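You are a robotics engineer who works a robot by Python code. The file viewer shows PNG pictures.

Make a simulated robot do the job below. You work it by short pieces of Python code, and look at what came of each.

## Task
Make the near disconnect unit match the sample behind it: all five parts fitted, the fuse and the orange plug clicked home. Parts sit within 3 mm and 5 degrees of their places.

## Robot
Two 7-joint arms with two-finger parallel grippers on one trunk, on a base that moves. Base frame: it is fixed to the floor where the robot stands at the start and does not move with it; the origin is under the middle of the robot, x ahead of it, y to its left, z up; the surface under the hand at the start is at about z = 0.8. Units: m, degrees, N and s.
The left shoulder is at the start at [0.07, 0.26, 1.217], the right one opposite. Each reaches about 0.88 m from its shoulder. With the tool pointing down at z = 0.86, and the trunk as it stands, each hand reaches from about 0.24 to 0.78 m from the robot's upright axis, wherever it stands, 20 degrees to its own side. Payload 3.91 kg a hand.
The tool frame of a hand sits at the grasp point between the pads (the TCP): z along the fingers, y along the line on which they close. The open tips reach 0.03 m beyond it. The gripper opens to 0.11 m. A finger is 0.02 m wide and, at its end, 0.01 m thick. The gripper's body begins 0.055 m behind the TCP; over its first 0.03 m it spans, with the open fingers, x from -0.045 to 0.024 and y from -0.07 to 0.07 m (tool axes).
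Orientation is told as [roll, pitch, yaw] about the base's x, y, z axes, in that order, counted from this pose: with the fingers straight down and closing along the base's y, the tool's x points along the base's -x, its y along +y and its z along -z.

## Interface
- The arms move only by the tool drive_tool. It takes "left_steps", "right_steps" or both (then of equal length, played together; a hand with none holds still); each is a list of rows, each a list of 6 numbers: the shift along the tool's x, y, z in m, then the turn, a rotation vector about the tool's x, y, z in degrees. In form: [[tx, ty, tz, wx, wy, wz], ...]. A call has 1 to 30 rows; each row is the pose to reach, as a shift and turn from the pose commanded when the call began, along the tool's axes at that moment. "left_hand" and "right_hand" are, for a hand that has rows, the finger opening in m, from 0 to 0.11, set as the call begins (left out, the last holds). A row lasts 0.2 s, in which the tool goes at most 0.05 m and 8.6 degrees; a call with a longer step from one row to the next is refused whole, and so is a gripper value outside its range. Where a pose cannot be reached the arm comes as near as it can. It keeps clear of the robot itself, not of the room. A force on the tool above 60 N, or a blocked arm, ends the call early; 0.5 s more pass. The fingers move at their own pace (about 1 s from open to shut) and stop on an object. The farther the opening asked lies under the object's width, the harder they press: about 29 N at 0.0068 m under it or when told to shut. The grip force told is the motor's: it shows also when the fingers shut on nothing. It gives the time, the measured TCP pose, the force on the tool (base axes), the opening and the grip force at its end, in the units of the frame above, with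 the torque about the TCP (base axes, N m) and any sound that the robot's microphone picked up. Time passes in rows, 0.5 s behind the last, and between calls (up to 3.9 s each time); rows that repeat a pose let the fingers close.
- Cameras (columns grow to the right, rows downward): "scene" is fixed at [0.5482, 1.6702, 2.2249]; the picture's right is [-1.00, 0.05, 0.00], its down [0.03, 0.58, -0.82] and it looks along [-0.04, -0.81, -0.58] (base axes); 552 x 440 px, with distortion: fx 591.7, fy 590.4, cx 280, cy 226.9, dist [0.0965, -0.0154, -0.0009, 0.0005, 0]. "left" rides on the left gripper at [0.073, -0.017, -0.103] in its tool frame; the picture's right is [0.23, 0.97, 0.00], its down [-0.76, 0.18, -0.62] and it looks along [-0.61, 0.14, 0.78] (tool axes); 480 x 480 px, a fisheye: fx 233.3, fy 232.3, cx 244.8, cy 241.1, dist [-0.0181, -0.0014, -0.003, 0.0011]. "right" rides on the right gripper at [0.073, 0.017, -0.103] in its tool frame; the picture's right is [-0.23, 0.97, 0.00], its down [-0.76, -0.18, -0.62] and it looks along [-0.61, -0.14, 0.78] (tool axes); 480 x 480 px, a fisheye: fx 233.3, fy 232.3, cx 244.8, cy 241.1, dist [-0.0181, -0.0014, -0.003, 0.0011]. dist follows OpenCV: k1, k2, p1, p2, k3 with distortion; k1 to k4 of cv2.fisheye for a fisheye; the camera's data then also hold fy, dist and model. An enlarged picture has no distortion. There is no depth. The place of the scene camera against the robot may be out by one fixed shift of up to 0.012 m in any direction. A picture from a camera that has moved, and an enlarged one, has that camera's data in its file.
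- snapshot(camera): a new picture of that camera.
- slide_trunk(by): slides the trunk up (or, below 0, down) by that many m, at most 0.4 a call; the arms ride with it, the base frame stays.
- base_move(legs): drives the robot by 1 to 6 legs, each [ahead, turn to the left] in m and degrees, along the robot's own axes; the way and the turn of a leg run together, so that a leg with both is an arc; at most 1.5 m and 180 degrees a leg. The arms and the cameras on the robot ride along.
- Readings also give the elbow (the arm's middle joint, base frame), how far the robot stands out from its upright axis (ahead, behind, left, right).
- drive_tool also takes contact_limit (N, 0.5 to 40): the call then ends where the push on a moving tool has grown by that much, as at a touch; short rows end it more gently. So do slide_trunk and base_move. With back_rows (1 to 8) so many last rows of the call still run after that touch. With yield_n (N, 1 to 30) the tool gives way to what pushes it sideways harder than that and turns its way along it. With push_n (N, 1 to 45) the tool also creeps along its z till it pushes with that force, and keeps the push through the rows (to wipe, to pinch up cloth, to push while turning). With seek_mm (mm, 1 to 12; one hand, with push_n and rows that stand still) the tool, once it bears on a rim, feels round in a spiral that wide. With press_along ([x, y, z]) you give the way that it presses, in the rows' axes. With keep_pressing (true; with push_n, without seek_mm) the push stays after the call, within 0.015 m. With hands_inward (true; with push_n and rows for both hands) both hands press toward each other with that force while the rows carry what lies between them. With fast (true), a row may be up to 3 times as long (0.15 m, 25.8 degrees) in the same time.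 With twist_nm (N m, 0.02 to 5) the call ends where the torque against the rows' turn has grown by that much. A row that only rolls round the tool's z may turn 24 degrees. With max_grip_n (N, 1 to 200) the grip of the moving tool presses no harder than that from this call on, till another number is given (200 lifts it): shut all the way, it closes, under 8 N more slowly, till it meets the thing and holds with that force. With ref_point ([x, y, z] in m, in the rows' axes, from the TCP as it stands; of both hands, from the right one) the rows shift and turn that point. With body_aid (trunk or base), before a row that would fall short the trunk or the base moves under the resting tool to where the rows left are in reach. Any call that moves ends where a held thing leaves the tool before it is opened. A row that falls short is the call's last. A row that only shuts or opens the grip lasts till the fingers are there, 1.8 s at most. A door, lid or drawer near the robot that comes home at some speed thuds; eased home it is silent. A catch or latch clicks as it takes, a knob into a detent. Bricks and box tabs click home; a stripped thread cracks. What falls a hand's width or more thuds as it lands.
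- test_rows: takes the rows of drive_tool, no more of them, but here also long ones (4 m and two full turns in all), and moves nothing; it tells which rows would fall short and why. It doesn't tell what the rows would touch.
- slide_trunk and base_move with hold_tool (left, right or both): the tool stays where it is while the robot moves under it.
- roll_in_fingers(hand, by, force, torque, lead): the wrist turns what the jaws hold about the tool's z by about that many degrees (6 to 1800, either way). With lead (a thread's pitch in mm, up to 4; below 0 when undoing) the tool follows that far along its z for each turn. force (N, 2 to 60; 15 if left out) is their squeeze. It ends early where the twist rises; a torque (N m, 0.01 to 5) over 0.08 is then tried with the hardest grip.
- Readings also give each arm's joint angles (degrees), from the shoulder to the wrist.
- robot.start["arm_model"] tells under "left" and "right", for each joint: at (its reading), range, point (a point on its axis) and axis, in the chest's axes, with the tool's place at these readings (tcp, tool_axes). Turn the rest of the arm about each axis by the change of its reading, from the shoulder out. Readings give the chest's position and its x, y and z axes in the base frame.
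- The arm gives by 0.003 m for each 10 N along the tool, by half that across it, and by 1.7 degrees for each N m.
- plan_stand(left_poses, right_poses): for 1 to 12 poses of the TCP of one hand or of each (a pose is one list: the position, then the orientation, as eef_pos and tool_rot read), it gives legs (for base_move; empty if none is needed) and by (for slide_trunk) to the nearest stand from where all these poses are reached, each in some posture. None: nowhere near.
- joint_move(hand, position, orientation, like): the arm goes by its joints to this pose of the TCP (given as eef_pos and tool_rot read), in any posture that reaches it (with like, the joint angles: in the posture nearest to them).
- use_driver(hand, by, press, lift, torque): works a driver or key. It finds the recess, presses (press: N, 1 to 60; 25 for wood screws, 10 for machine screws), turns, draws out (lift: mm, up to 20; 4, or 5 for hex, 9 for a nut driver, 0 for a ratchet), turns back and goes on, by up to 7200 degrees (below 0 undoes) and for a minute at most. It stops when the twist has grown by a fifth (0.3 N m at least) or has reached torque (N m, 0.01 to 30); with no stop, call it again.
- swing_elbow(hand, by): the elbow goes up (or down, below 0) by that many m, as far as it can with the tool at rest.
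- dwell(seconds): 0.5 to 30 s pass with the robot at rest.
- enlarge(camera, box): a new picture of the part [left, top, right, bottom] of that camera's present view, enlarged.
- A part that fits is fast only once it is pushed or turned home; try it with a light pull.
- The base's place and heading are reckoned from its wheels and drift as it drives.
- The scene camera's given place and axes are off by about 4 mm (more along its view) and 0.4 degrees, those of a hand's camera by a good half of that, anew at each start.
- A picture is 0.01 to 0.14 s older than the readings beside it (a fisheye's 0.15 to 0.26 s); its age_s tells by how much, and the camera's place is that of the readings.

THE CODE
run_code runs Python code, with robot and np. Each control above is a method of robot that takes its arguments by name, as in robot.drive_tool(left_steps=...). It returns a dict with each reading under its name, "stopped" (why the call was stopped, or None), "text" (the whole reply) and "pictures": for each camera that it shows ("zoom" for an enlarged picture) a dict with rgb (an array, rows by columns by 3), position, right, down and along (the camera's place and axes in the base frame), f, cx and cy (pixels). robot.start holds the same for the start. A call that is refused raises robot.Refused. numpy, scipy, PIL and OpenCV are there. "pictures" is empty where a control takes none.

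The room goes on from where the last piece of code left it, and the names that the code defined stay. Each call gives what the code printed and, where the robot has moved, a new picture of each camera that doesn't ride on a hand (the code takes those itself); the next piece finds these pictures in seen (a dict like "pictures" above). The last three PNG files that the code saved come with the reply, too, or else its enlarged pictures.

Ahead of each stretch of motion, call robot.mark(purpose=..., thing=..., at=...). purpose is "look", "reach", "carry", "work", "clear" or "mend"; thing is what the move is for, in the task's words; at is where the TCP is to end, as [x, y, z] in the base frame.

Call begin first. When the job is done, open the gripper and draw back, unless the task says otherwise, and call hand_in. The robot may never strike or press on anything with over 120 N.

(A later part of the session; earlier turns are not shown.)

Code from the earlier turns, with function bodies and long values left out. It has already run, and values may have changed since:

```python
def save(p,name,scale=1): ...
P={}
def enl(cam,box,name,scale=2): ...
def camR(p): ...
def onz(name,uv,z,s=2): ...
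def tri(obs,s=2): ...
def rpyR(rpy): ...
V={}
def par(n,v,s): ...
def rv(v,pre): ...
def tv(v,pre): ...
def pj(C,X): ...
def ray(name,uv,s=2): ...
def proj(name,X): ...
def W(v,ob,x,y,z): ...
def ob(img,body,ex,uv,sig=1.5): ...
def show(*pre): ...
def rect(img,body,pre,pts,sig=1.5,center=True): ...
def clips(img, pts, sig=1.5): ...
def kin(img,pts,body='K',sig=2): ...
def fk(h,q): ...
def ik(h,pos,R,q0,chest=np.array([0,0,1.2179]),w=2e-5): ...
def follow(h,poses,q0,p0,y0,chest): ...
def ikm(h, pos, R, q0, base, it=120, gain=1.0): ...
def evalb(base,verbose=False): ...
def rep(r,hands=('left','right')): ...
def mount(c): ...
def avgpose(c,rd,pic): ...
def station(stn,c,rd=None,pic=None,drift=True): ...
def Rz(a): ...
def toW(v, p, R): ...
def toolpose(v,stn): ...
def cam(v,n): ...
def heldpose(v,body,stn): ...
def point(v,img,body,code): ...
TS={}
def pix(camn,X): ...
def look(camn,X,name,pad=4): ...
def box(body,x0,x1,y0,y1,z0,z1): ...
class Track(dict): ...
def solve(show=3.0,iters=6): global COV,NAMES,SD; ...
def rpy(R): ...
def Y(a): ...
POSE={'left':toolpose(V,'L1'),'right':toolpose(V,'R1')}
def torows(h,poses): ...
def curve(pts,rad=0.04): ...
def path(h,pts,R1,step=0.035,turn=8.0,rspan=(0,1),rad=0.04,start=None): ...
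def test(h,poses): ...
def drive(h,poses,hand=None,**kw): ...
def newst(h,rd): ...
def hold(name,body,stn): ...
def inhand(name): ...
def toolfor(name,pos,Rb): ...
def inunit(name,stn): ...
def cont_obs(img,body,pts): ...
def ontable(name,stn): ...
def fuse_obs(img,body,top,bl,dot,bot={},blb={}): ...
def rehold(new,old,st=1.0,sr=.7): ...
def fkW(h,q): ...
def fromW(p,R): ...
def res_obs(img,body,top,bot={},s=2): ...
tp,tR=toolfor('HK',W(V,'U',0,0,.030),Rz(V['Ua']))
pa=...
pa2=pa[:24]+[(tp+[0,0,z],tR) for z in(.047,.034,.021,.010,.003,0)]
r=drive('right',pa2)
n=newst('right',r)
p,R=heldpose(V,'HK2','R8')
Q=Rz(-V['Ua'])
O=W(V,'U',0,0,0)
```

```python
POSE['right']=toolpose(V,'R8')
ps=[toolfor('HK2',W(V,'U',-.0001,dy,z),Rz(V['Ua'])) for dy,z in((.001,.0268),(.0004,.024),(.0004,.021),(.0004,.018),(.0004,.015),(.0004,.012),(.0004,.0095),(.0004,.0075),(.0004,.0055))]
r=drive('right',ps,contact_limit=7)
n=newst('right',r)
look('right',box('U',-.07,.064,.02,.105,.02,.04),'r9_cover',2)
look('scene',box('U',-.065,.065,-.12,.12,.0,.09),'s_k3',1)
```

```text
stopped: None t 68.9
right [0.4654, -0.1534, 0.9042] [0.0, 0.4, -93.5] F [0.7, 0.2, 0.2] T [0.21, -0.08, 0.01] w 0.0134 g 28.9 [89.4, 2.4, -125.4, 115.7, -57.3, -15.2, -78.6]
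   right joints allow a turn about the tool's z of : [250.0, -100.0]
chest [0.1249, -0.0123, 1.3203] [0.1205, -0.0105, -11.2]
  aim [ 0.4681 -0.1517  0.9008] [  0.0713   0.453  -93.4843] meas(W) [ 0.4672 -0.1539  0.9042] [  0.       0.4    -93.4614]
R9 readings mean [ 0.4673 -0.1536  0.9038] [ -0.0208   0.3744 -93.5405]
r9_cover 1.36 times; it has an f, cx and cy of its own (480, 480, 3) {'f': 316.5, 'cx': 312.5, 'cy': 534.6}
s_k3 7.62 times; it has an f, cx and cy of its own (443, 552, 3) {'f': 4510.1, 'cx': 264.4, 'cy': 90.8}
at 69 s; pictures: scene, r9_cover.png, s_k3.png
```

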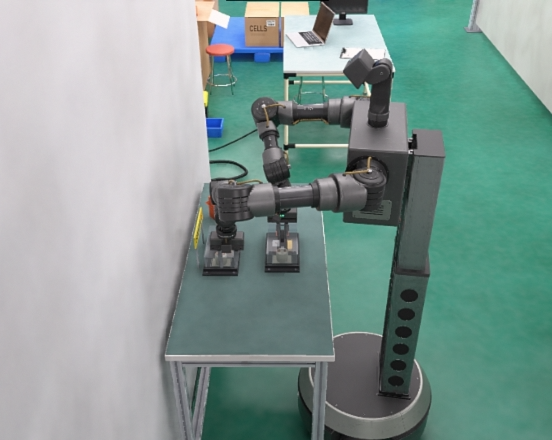

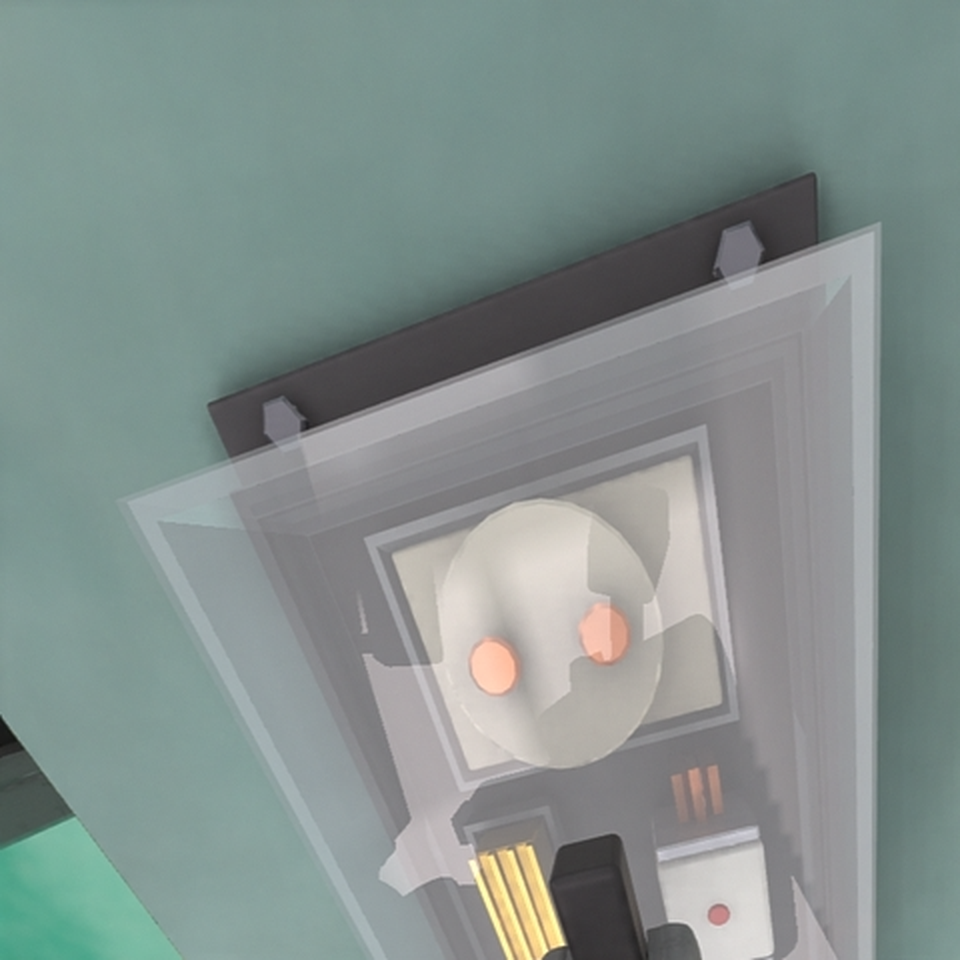

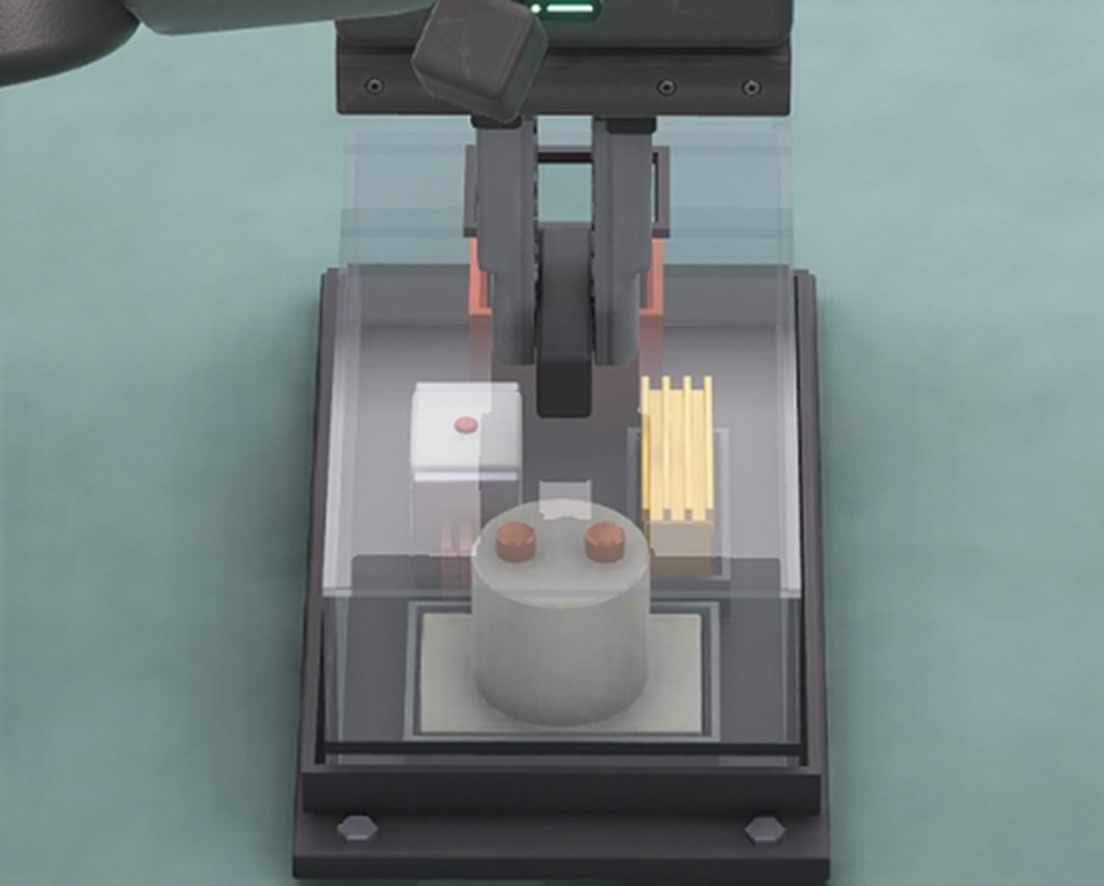

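```python
rehold('HK3','HK2',.7,.7)
rect('r9_cover','HK3','kt',{'++':(881,222),'-+':(117,501)},2.5,False)
rect('r9_cover','U','uc',{'-+':(364,537),'++':(706,425),'+-':(738,719)},2); rect('r9_cover','U','ue',{'++':(548,806)},2)
rect('r9_cover','U','ub',{'-+':(285,423),'++':(739,254)},2.5,False); ob('r9_cover','U','(ufX,ufY,zF+fD)',(718,915),2)
TS[('s_k3','HK3')]='R9'
rect('s_k3','HK3','kg',{'++':(324,748),'-+':(802,749)},2,False); rect('s_k3','HK3','kt',{'++':(322,592),'-+':(801,592),'+-':(345,116),'--':(792,116)},2.5,False)
rect('s_k3','HK3','kw',{'+-':(466,145),'--':(669,146),'-+':(670,232),'++':(464,231)},2.5)
solve(); e=inunit('HK3','R9'); print(e,V['zK']); assert e[0][2]<9.5
POSE['right']=toolpose(V,'R9'); p,R=POSE['right']
robot.mark(purpose='clear',thing='clear cover',at=[float(x) for x in p+[0,0,.05]])
r=drive('right',[POSE['right']],hand=0.034)
POSE['right']=(p-[0,0,.002],R)
gP=W(V,'P',0,0,V['pfH']+.031); yP=V['Pa']+180
pa=path('right',[p+[0,0,.065],gP+[0,0,.065],gP+[0,0,.038]],Y(yP),step=.03,turn=8.4,rspan=(.09,.92),rad=.025)
test('right',pa+[(gP,Y(yP)),(gP+[0,0,.09],Y(yP))])
```

```text
rms 0.5307549860596333
  out r8_cover U (ucX-ucW,ucY-ucL,ucH) [416. 786.] [-4.7962  4.0347]
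(array([-0.3446, -0.9566,  8.3471]), array([-0.1964,  0.2021, -0.0046])) 0.008124908184238378
stopped: None t 69.5
right [0.4655, -0.1533, 0.9041] [0.0, 0.4, -93.5] F [-0.1, 0.2, 0.8] T [-0.03, -0.02, 0.0] w 0.0334 g 0.0 [89.4, 2.4, -125.4, 115.7, -57.3, -15.2, -78.7]
   left_mean force : [-0.19, -0.04, -0.11]
   right_mean force : [-0.18, 0.08, 0.31]
   right joints allow a turn about the tool's z of : [250.0, -100.0]
chest [0.1248, -0.0123, 1.3203] [0.1205, -0.0105, -11.2]
  aim [ 0.4676 -0.1528  0.9038] [ -0.0212   0.3823 -93.536 ] meas(W) [ 0.4672 -0.1538  0.9041] [  0.       0.4    -93.4616]
23 every row is in reach
at 70 s; pictures: scene
```

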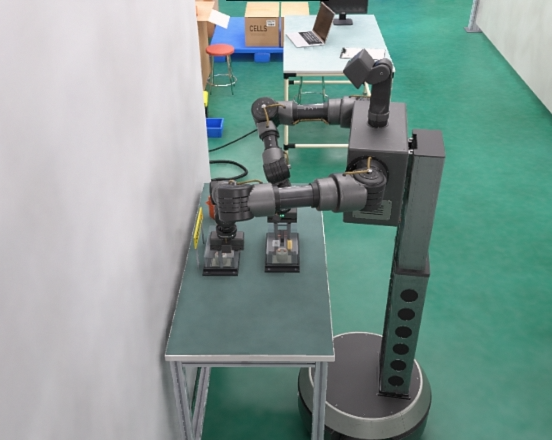

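```python
print('back edge',[Q@(onz(i,uv,V['tz'])-O) for i,uv in(('s_cover',(125,207)),('s_sample',(200,5)),('s_sample',(5,880)))])
print('sign',[Q@(onz('s_sample',uv,V['tz'])-O) for uv in((220,715),(285,383))])
for a,b_ in pa[::2]+[(gP,Y(yP))]: print(np.round(Q@(a-O),3),np.round(Q@(a+b_@np.array([.10,.025,-.115])-O),3),round(rpy(b_)[2]))
```

```text
back edge [array([ 0.3672, -0.5247,  0.    ]), array([ 0.3678, -0.2646,  0.    ]), array([0.3679, 0.1757, 0.    ])]
sign [array([0.316 , 0.1021, 0.    ]), array([ 0.3158, -0.0581,  0.    ])]
[-0.    -0.     0.116] [0.025 0.099 0.231] -94
[ 0.004 -0.003  0.163] [0.041 0.092 0.279] -101
[ 0.037 -0.031  0.17 ] [0.1   0.049 0.285] -117
[ 0.071 -0.06   0.169] [ 0.155 -0.001  0.285] -134
[ 0.105 -0.089  0.169] [ 0.203 -0.056  0.284] -151
[ 0.14  -0.118  0.168] [ 0.243 -0.115  0.283] -167
[ 0.174 -0.147  0.167] [ 0.274 -0.173  0.282] 176
[ 0.209 -0.176  0.167] [ 0.296 -0.229  0.282] 159
[ 0.243 -0.205  0.166] [ 0.312 -0.281  0.281] 143
[ 0.277 -0.233  0.165] [ 0.322 -0.326  0.28 ] 126
[ 0.29  -0.244  0.138] [ 0.334 -0.337  0.253] 126
[ 0.29  -0.244  0.1  ] [ 0.334 -0.337  0.215] 126
at 70 s; pictures: none, as the robot has not moved
```

```python
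robot.mark(purpose='reach',thing='orange plug',at=[float(x) for x in gP])
r=drive('right',pa)
n=newst('right',r); save(P[n],n+'.png',2)
look('right',box('P',-.03,.03,-.02,.02,0,.1),'r10_plug',4)
look('scene',box('U',-.065,.065,-.12,.12,.0,.09),'s_k4',1)
```

```text
stopped: None t 74.3
right [0.7402, -0.4142, 0.9351] [0.2, 0.0, 126.2] F [0.0, -0.4, -0.7] T [-0.01, 0.01, 0.02] w 0.0334 g 0.0 [84.5, 6.9, -126.9, 28.6, -64.8, 29.1, -17.3]
   right joints allow a turn about the tool's z of : [200.0, -170.0]
chest [0.1227, -0.0134, 1.3199] [0.1205, -0.0105, -11.2]
  aim [ 0.7431 -0.4134  0.9367] [  0.       0.     125.9718] meas(W) [ 0.7421 -0.4145  0.9351] [  0.2      0.     126.2384]
R10 readings mean [ 0.7423 -0.4143  0.9349] [  0.1096  -0.0436 126.2104]
r10_plug 3.43 times; it has an f, cx and cy of its own (480, 480, 3) {'f': 800.7, 'cx': 262.7, 'cy': 466.1}
s_k4 7.62 times; it has an f, cx and cy of its own (443, 552, 3) {'f': 4510.1, 'cx': 264.4, 'cy': 90.8}
at 74 s; pictures: scene, r10.png, r10_plug.png, s_k4.png
```

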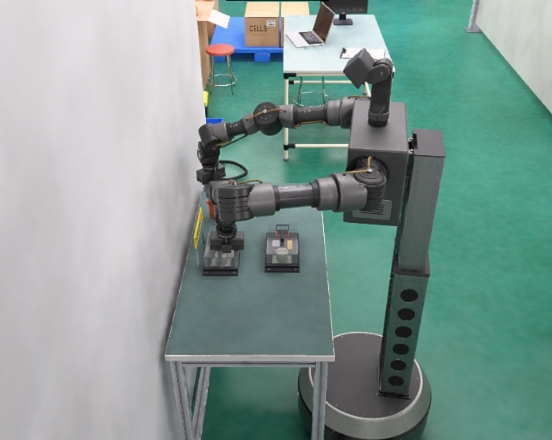

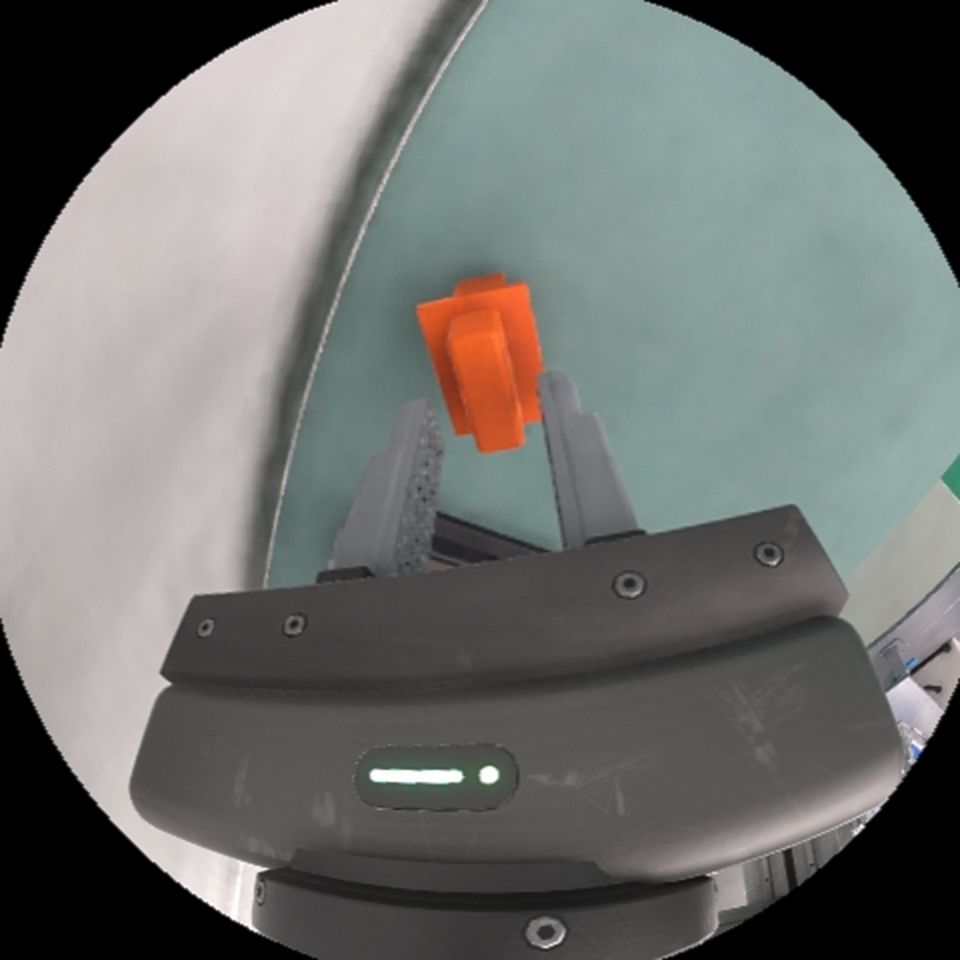

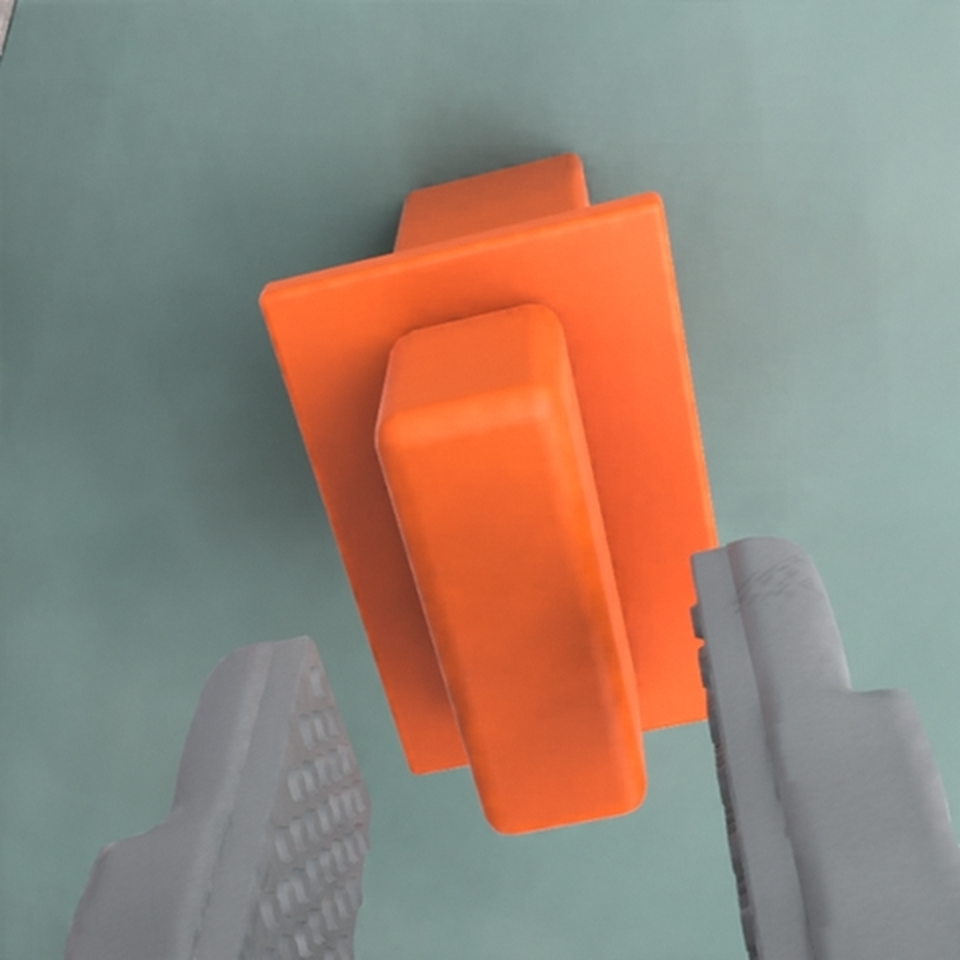

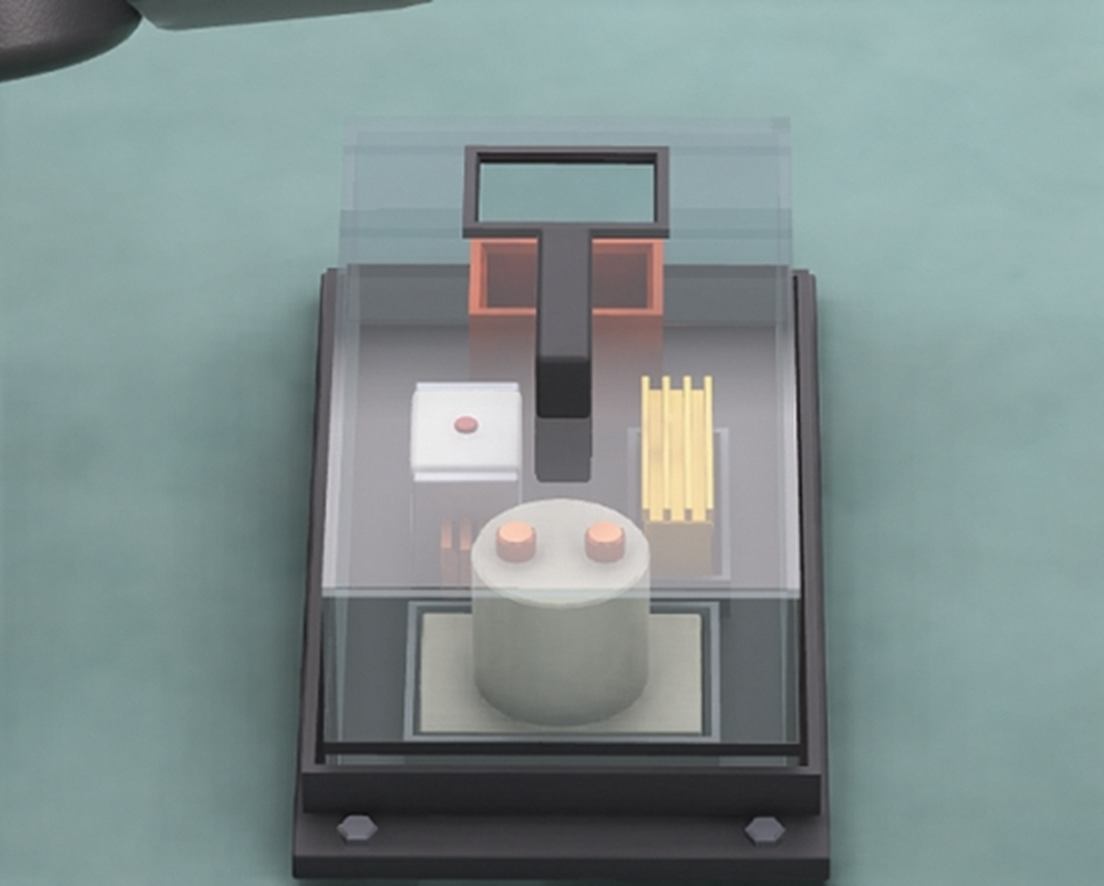

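```python
def plug_obs(img,body,fl,bot={},hd={}):
    rect(img,body,'pf',fl,2.5,False); rect(img,body,'ph',hd,6,False)
    for k,uv in bot.items(): ob(img,body,f'({k[0]}pbW,{k[1]}pbL,0)',uv,2.5)
plug_obs('r10_plug','P',{'++':(257,299),'+-':(663,204),'-+':(412,776)},{'++':(410,191),'+-':(579,149)},{'++':(372,425),'+-':(552,388),'-+':(494,839),'--':(645,812)})
for ex,uv in(('(gW,-.0167,gZ)',(312,633)),('(gW,.0167,gZ)',(691,553))): ob('r10_plug','T',ex,uv,4)
solve(); show('P','p'); p,R=toolpose(V,'R10'); print(p,rpy(R),POSE['right'][0])
POSE['right']=((p*0.7+POSE['right'][0]*0.3),R)
gP=W(V,'P',0,0,V['pfH']+.0315); yP=V['Pa']+180
robot.mark(purpose='reach',thing='orange plug',at=[float(x) for x in gP])
r=drive('right',path('right',[gP+[0,0,.015],gP],Y(yP),step=.015))
r=drive('right',[POSE['right']]*2,hand=0.0)
n=newst('right',r)
look('right',box('P',-.03,.03,-.02,.02,0,.09),'r11_plug',4)
```

```text
rms 0.5400098049401945
  out r8_cover U (ucX-ucW,ucY-ucL,ucH) [416. 786.] [-4.7957  4.0162]
Px=742.93±0.60 Py=-413.41±0.57 Pa=-54.21±0.17
pfW=29.74±0.12 pfL=20.77±0.10 pfH=69.34±0.25 pbW=20.41±0.18 pbL=11.89±0.15 phW=23.39±0.21 phL=8.22±0.18 phH=96.08±0.30
[ 0.7431 -0.4139  0.9352] [  0.0712  -0.0534 126.2274] [ 0.7431 -0.4134  0.9367]
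stopped: None t 75.4
right [0.7392, -0.413, 0.9013] [0.1, 0.0, 125.8] F [-0.5, 0.9, -0.2] T [-0.02, -0.01, 0.0] w 0.0334 g 0.0 [80.1, 3.7, -133.6, 21.9, -59.6, 34.9, -15.0]
   right joints allow a turn about the tool's z of : [190.0, -170.0]
chest [0.1231, -0.0131, 1.3199] [0.1205, -0.0105, -11.2]
  aim [ 0.7429 -0.4134  0.8992] [  0.       0.     125.7877] meas(W) [ 0.7412 -0.4132  0.9013] [  0.1      0.     125.8454]
stopped: None t 76.1
right [0.7396, -0.4129, 0.9015] [0.1, 0.0, 125.8] F [-0.1, -0.2, 1.0] T [0.01, -0.03, 0.02] w 0.0178 g 29.2 [80.0, 3.6, -133.8, 21.8, -59.4, 35.2, -14.9]
   left_mean force : [-0.06, 0.15, 0.03]
   right_mean force : [0.25, 0.0, 0.79]
   right joints allow a turn about the tool's z of : [190.0, -170.0]
chest [0.123, -0.0129, 1.3199] [0.1205, -0.0105, -11.2]
  aim [ 0.7429 -0.4134  0.8992] [  0.       0.     125.7877] meas(W) [ 0.7416 -0.4131  0.9015] [  0.1      0.     125.8454]
R11 readings mean [ 0.7417 -0.4137  0.9007] [  0.1012  -0.0478 125.7918]
r11_plug 3.11 times; it has an f, cx and cy of its own (480, 480, 3) {'f': 726.1, 'cx': 268.0, 'cy': 399.9}
at 76 s; pictures: scene, r11_plug.png
```

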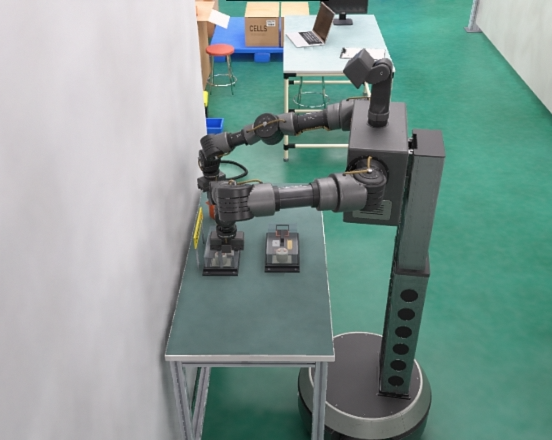

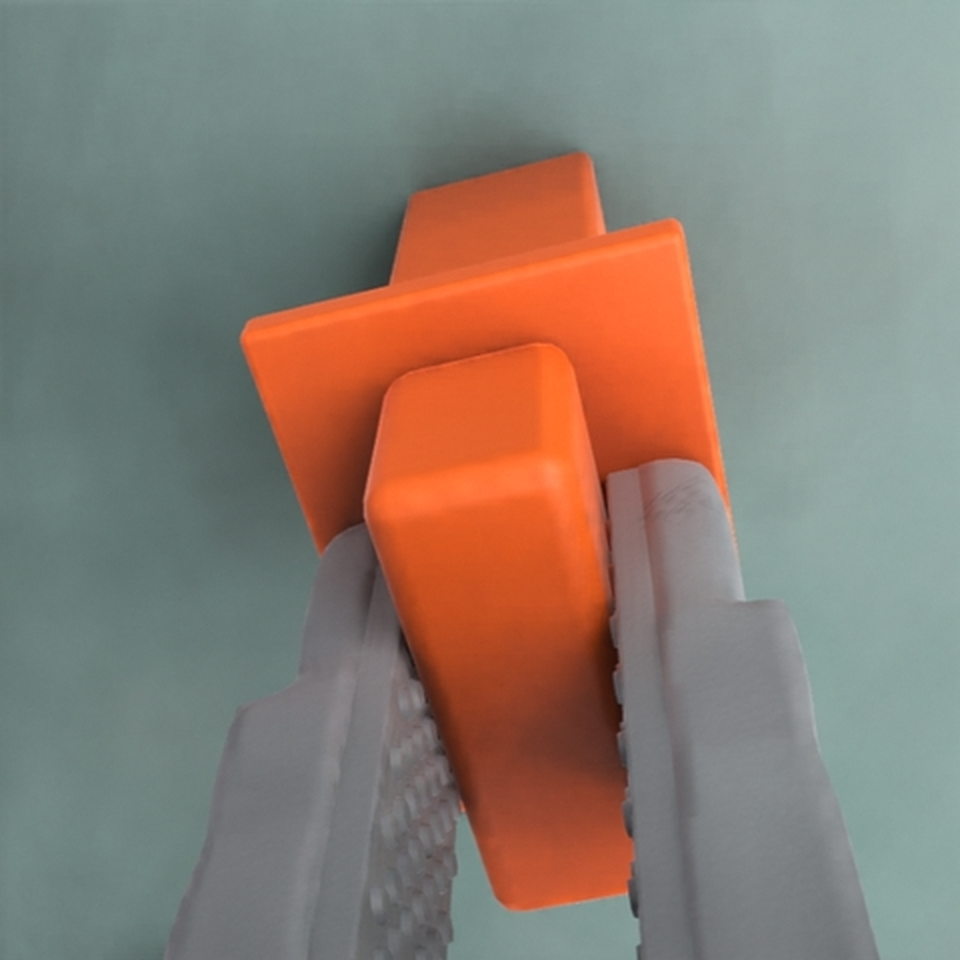

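```python
hold('HP','P','R11')
plug_obs('r11_plug','HP',{'++':(238,339),'+-':(684,232)},{'++':(409,194),'+-':(590,148)},{'++':(360,494),'+-':(564,455),'-+':(503,915)})
ontable('HP','R11'); solve(); p,R=inhand('HP'); print(p,R)
tp,tR=toolfor('HP',W(V,'U',V['usX'],V['usY'],.082),Rz(V['Ua'])); print(tp,rpy(tR))
robot.mark(purpose='carry',thing='orange plug',at=[float(x) for x in tp-[0,0,.074]])
p,R=POSE['right']
pre=[(p+[0,0,z],R) for z in(.002,.006,.013)]
pa=pre+path('right',[p+[-.01,.007,.095],tp+[0,0,.028],tp+[0,0,.002]],tR,step=.028,rspan=(.25,.9),rad=.03,start=pre[-1])+[(tp,tR)]
test('right',pa+[(tp-[0,0,.09],tR)])
r=drive('right',pa)
n=newst('right',r); save(P[n],n+'.png',2)
look('right',box('U',-.01,.035,-.09,-.045,.045,.15),'r12_plug',4)
look('scene',box('U',-.05,.05,-.1,-.03,.03,.16),'s_p2',1)
```

```text
rms 0.5419195274131892
  out r8_cover U (ucX-ucW,ucY-ucL,ucH) [416. 786.] [-4.7986  4.0223]
[ 0.0004 -0.0002  0.1019] [[ 1.     -0.0016 -0.0013]
 [-0.0016 -1.      0.0011]
 [-0.0013 -0.0011 -1.    ]]
[ 0.4635 -0.2209  0.9823] [  0.061   -0.0755 176.5634]
22 every row is in reach
stopped: None t 80.7
right [0.4627, -0.2207, 0.9844] [0.2, 0.0, 176.3] F [-0.4, 0.0, -0.7] T [0.0, 0.01, -0.03] w 0.0178 g 29.1 [95.4, 16.4, -116.0, 128.2, -67.4, -10.6, 10.9]
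   right joints allow a turn about the tool's z of : [160.0, -180.0]
chest [0.1228, -0.0133, 1.3217] [0.1205, -0.0105, -11.2]
  aim [ 0.4635 -0.2209  0.9823] [  0.061   -0.0755 176.5634] meas(W) [ 0.4645 -0.2212  0.9844] [  0.2      0.     176.3452]
R12 readings mean [ 0.4644 -0.2211  0.9836] [  0.1664   0.0096 176.3876]
r12_plug 3.74 times; it has an f, cx and cy of its own (480, 480, 3) {'f': 872.1, 'cx': 278.4, 'cy': 536.5}
s_p2 11.35 times; it has an f, cx and cy of its own (443, 552, 3) {'f': 6713.6, 'cx': 253.4, 'cy': 271.5}
at 81 s; pictures: scene, r12.png, r12_plug.png, s_p2.png
```

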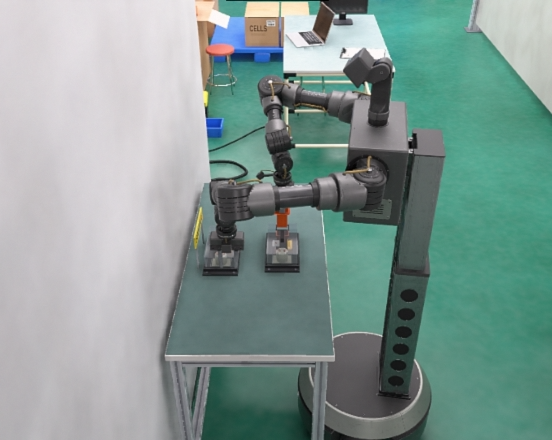

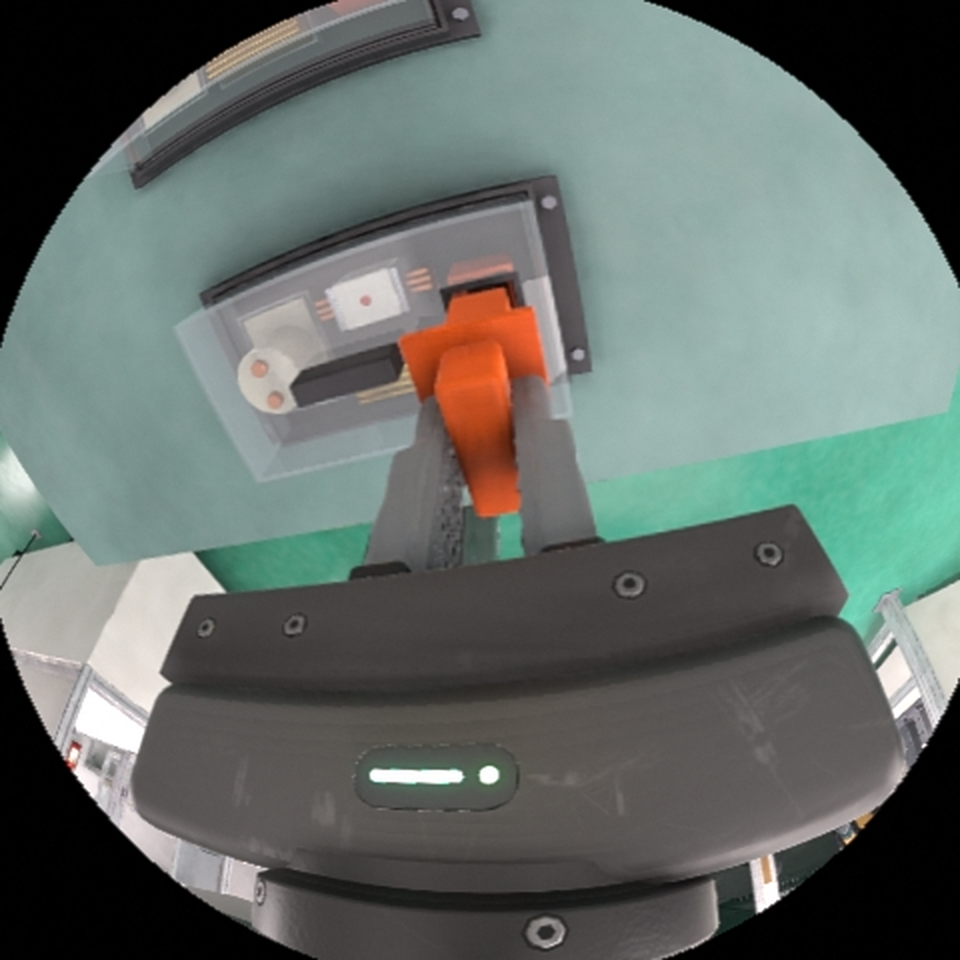

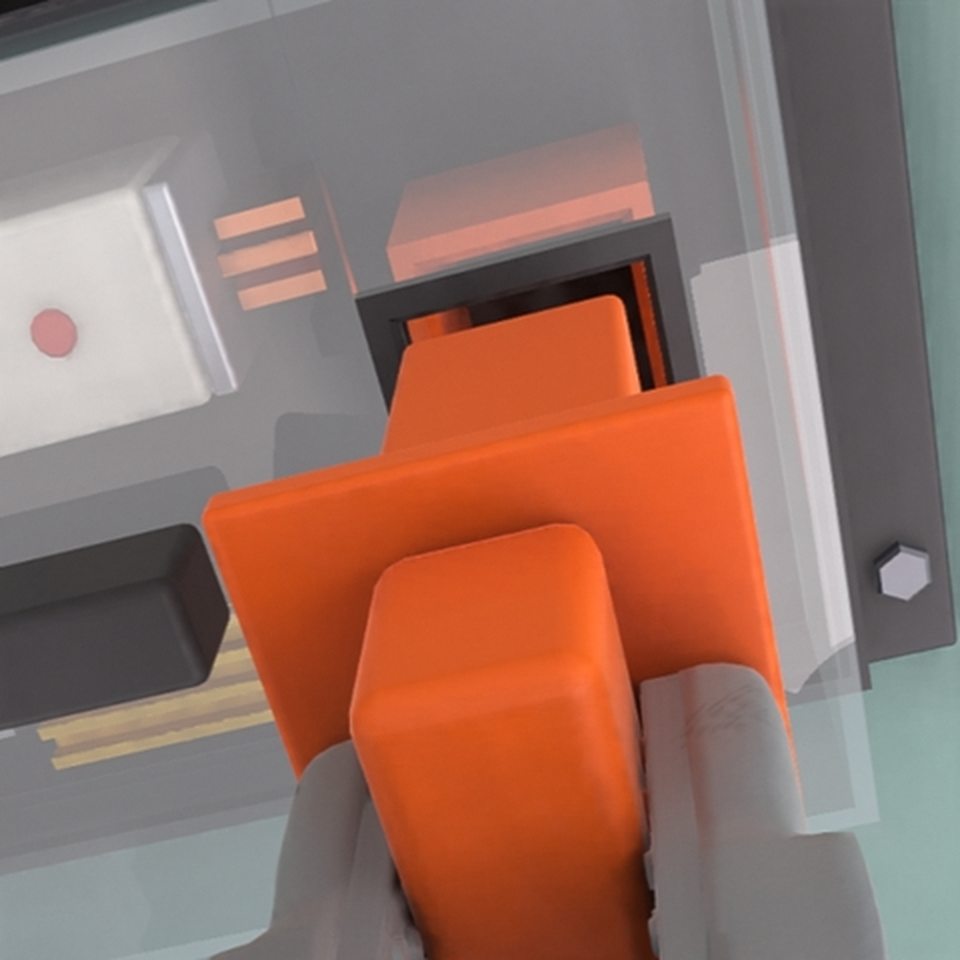

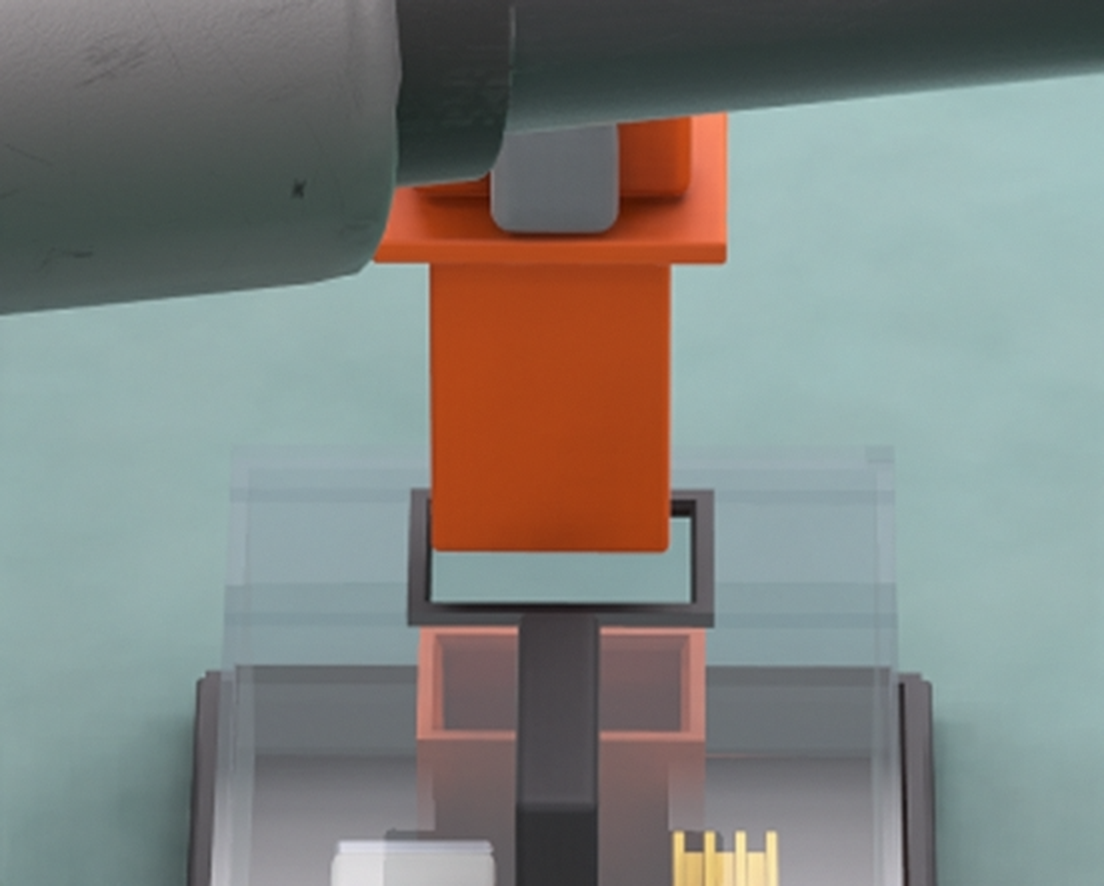

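```python
rehold('HP2','HP',.5,.5)
plug_obs('r12_plug','HP2',{'++':(201,516),'+-':(735,390)},{'++':(407,346),'+-':(621,291)},{'++':(347,703),'+-':(592,656)})
rect('r12_plug','U','us',{'++':(387,247),'+-':(649,180)},2.5); rect('r12_plug','U','ub',{'--':(904,574)},2,False)
clips('r12_plug',{'+W-M':(215,219),'+W-L':(300,197),'-W-M':(244,310),'-W-L':(326,289)},2); ob('r12_plug','U','(ufX,ufY,zF+fD)',(52,334),2)
TS[('s_p2','HP2')]='R12'
plug_obs('s_p2','HP2',{'-+':(727,245)},{'++':(432,551),'-+':(669,553)})
rect('s_p2','U','us',{'+-':(419,627),'--':(705,628),'-+':(706,741),'++':(416,740)},2)
par('Jx',V['Ux'],.003);par('Jy',V['Uy'],.003);par('Ja',V['Ua'],2);par('zJ',.008,.003)
for img,pts in(('r12_plug',{'++':(355,300),'+-':(672,219)}),('s_p2',{'+-':(412,489),'--':(714,490),'-+':(714,618),'++':(408,617)})):
    for k,uv in pts.items(): ob(img,'J',f'(kwX{k[0]}kwW,kwY{k[1]}kwL,kwH+zJ)',uv,2.5)
ob('r12_plug','J','(-ktW,-ktL,ktH+zJ)',(879,822),3)
for ex,uv in(('(kgW,kgL,kgH+zJ)',(324,748)),('(-kgW,kgL,kgH+zJ)',(801,750))): ob('s_k4','J',ex,uv,2)
solve(); e=inunit('HP2','R12'); print(e,V['usX'],V['usY']); show('J','U','zJ'); p,R=toolpose(V,'R12'); print(p,rpy(R),POSE['right'][0])
assert abs(e[0][0])<3 and abs(e[0][1]+68)<3
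POSE['right']=((p*0.7+POSE['right'][0]*0.3),R)
ps=[toolfor('HP2',W(V,'U',V['usX'],V['usY'],z),Rz(V['Ua'])) for z in np.arange(.080,.049,-.005)]
r=drive('right',ps,contact_limit=4)
n=newst('right',r)
look('right',box('U',-.01,.04,-.09,-.04,.045,.12),'r13_plug',4)
look('scene',box('U',-.05,.05,-.1,-.03,.03,.13),'s_p3',1)
```

```text
rms 0.5504490000476118
  out l0_plug P (-pfW,-pfL,pfH) [413. 445.] [-5.6784  2.245 ]
  out r8_cover U (ucX-ucW,ucY-ucL,ucH) [416. 786.] [-4.7725  4.0224]
  out r12_plug J (-ktW,-ktL,ktH+zJ) [879. 822.] [5.1804 7.3737]
(array([  2.0479, -67.8224,  82.9479]), array([-0.0713,  0.0093, -0.1742])) 4.2766928003259974e-05 -0.06809383763879427
Jx=467.53±0.51 Jy=-153.38±0.50 Ja=-3.27±0.13
Ux=467.58±0.48 Uy=-152.83±0.45 Ua=-3.35±0.06
zJ=8.23±0.34
[ 0.4654 -0.2205  0.9836] [  0.1615   0.0307 176.3927] [ 0.4635 -0.2209  0.9823]
stopped: None t 82.5
right [0.4617, -0.2218, 0.95] [0.2, 0.0, 176.3] F [-0.1, 0.3, -1.5] T [-0.02, 0.03, -0.01] w 0.0178 g 29.1 [90.9, 16.1, -117.8, 125.1, -66.6, -14.7, 8.1]
   right joints allow a turn about the tool's z of : [160.0, -180.0]
chest [0.1234, -0.0137, 1.3219] [0.1205, -0.0105, -11.2]
  aim [ 0.4634 -0.2208  0.9507] [  0.0902   0.0398 176.5668] meas(W) [ 0.4635 -0.2222  0.95  ] [  0.2      0.     176.3442]
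R13 readings mean [ 0.4636 -0.222   0.9502] [  0.1478  -0.0353 176.3818]
r13_plug 3.60 times; it has an f, cx and cy of its own (480, 480, 3) {'f': 840.8, 'cx': 305.5, 'cy': 523.9}
s_p3 13.41 times; it has an f, cx and cy of its own (443, 552, 3) {'f': 7934.2, 'cx': 249.3, 'cy': 240.4}
at 83 s; pictures: scene, r13_plug.png, s_p3.png
```

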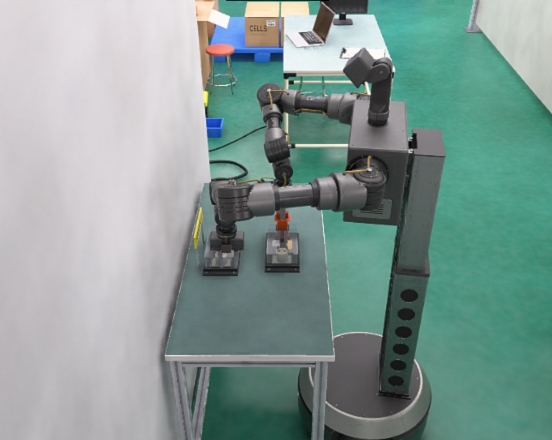

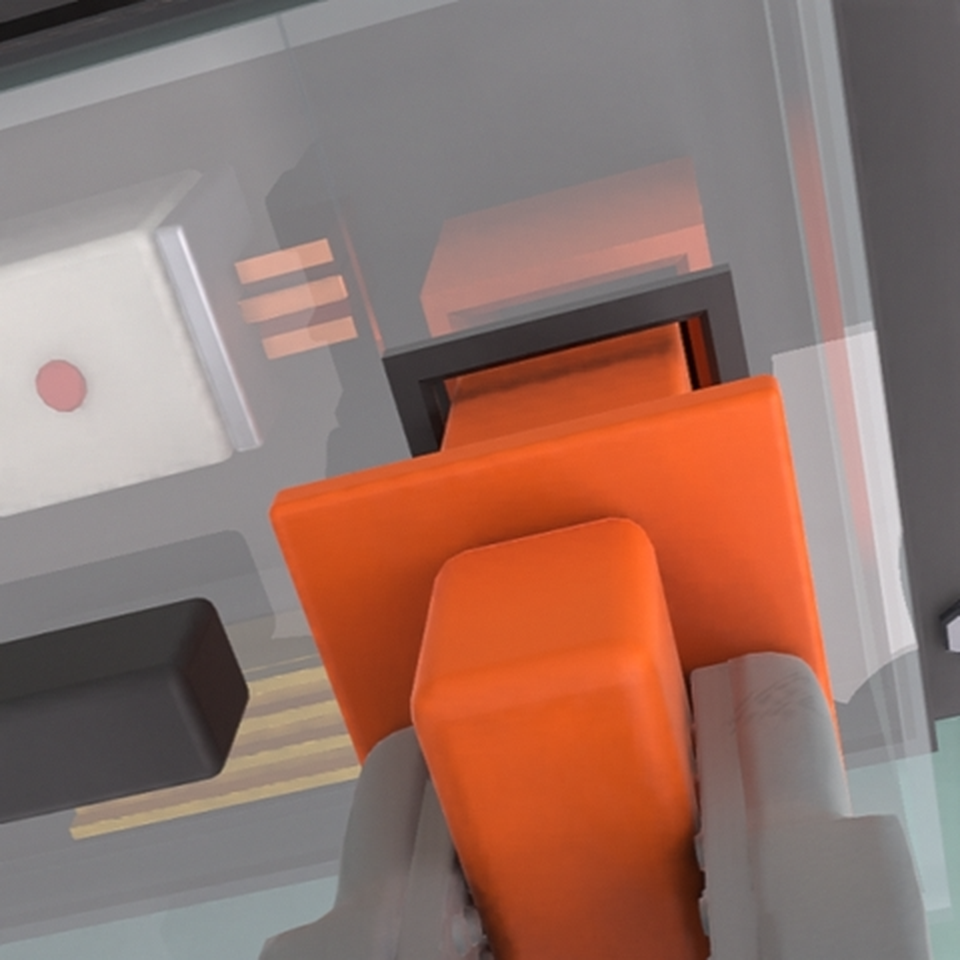

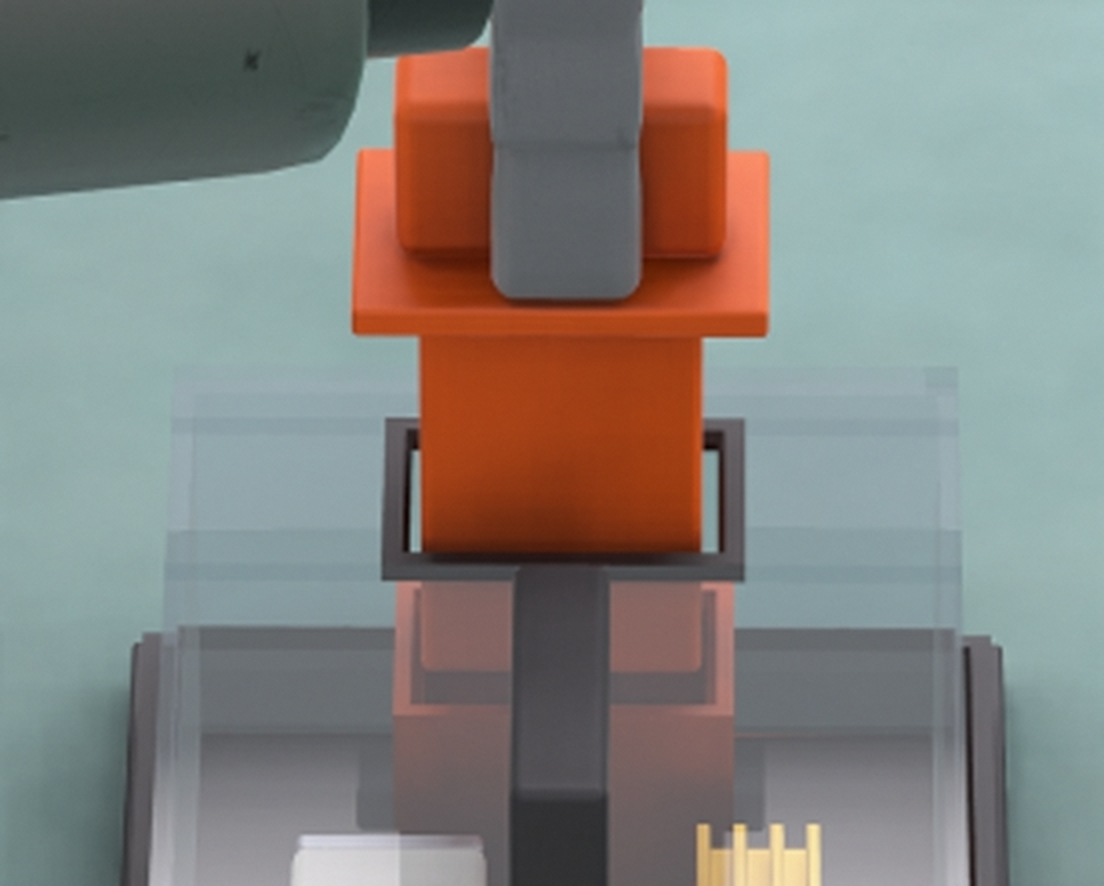

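```python
plug_obs('r13_plug','HP2',{'++':(269,512),'+-':(783,390)})
rect('r13_plug','U','us',{'++':(419,297),'+-':(704,223)},2.5)
clips('r13_plug',{'+W-M':(235,263),'+W-L':(327,239),'-W-M':(268,360),'-W-L':(357,337)},2); ob('r13_plug','U','(ufX,ufY,zF+fD)',(59,387),2)
TS[('s_p3','HP2')]='R13'
plug_obs('s_p3','HP2',{'-+':(769,314),'++':(353,312),'+-':(359,149),'--':(769,152)},{'++':(422,670),'-+':(702,672)})
solve(show=4); e=inunit('HP2','R13'); print(e,V['usX'],V['usY']); p,R=toolpose(V,'R13')
assert abs(e[0][0])<1.8 and abs(e[0][1]+68.1)<1.8
POSE['right']=((p*0.8+POSE['right'][0]*0.2),R)
ps=[toolfor('HP2',W(V,'U',V['usX'],V['usY'],z),Rz(V['Ua'])) for z in np.r_[np.arange(.047,.0149,-.004),np.arange(.012,-.0061,-.002)]]
robot.mark(purpose='work',thing='orange plug',at=[float(x) for x in toolfor('HP2',W(V,'U',V['usX'],V['usY'],.008),Rz(V['Ua']))[0]])
r=drive('right',ps,contact_limit=32)
n=newst('right',r)
look('right',box('U',-.01,.05,-.11,-.02,.03,.08),'r14_plug',4)
look('scene',box('U',-.05,.05,-.1,-.03,.03,.13),'s_p4',1)
```

```text
rms 0.5592142861092464
(array([ -0.2556, -67.5575,  50.7185]), array([ 0.0471,  0.0694, -0.2468])) 4.660230881848968e-05 -0.06810548960252691
stopped: stopped in row 19 (right hand): the force on the tool changed by as much as was asked; the commanded pose now lies on the row's line, as far along as the tool got t 86.9
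right [0.4613, -0.221, 0.9084] [0.0, -0.2, 177.1] F [-0.4, 1.7, 0.0] T [0.07, 0.12, 0.06] w 0.0178 g 28.7 [85.2, 16.3, -119.4, 119.8, -64.8, -18.6, 2.2]
   right joints allow a turn about the tool's z of : [170.0, -180.0]
   heard : snap
   stopped in row 19 (right hand) : the force on the tool changed by as much as was asked; the commanded pose now lies on the row's line, as far along as the tool got
chest [0.1227, -0.012, 1.3216] [0.1205, -0.0105, -11.2]
  aim [ 0.4634 -0.2209  0.8945] [  0.1521  -0.015  176.6609] meas(W) [ 0.4631 -0.2214  0.9084] [  0.      -0.2    177.1488]
R14 readings mean [ 0.4634 -0.2215  0.9087] [ -0.0146  -0.2176 177.0716]
r14_plug 2.32 times; it has an f, cx and cy of its own (480, 480, 3) {'f': 541.2, 'cx': 294.6, 'cy': 446.3}
s_p4 13.41 times; it has an f, cx and cy of its own (443, 552, 3) {'f': 7934.2, 'cx': 249.3, 'cy': 240.4}
at 87 s; pictures: scene, r14_plug.png, s_p4.png
```

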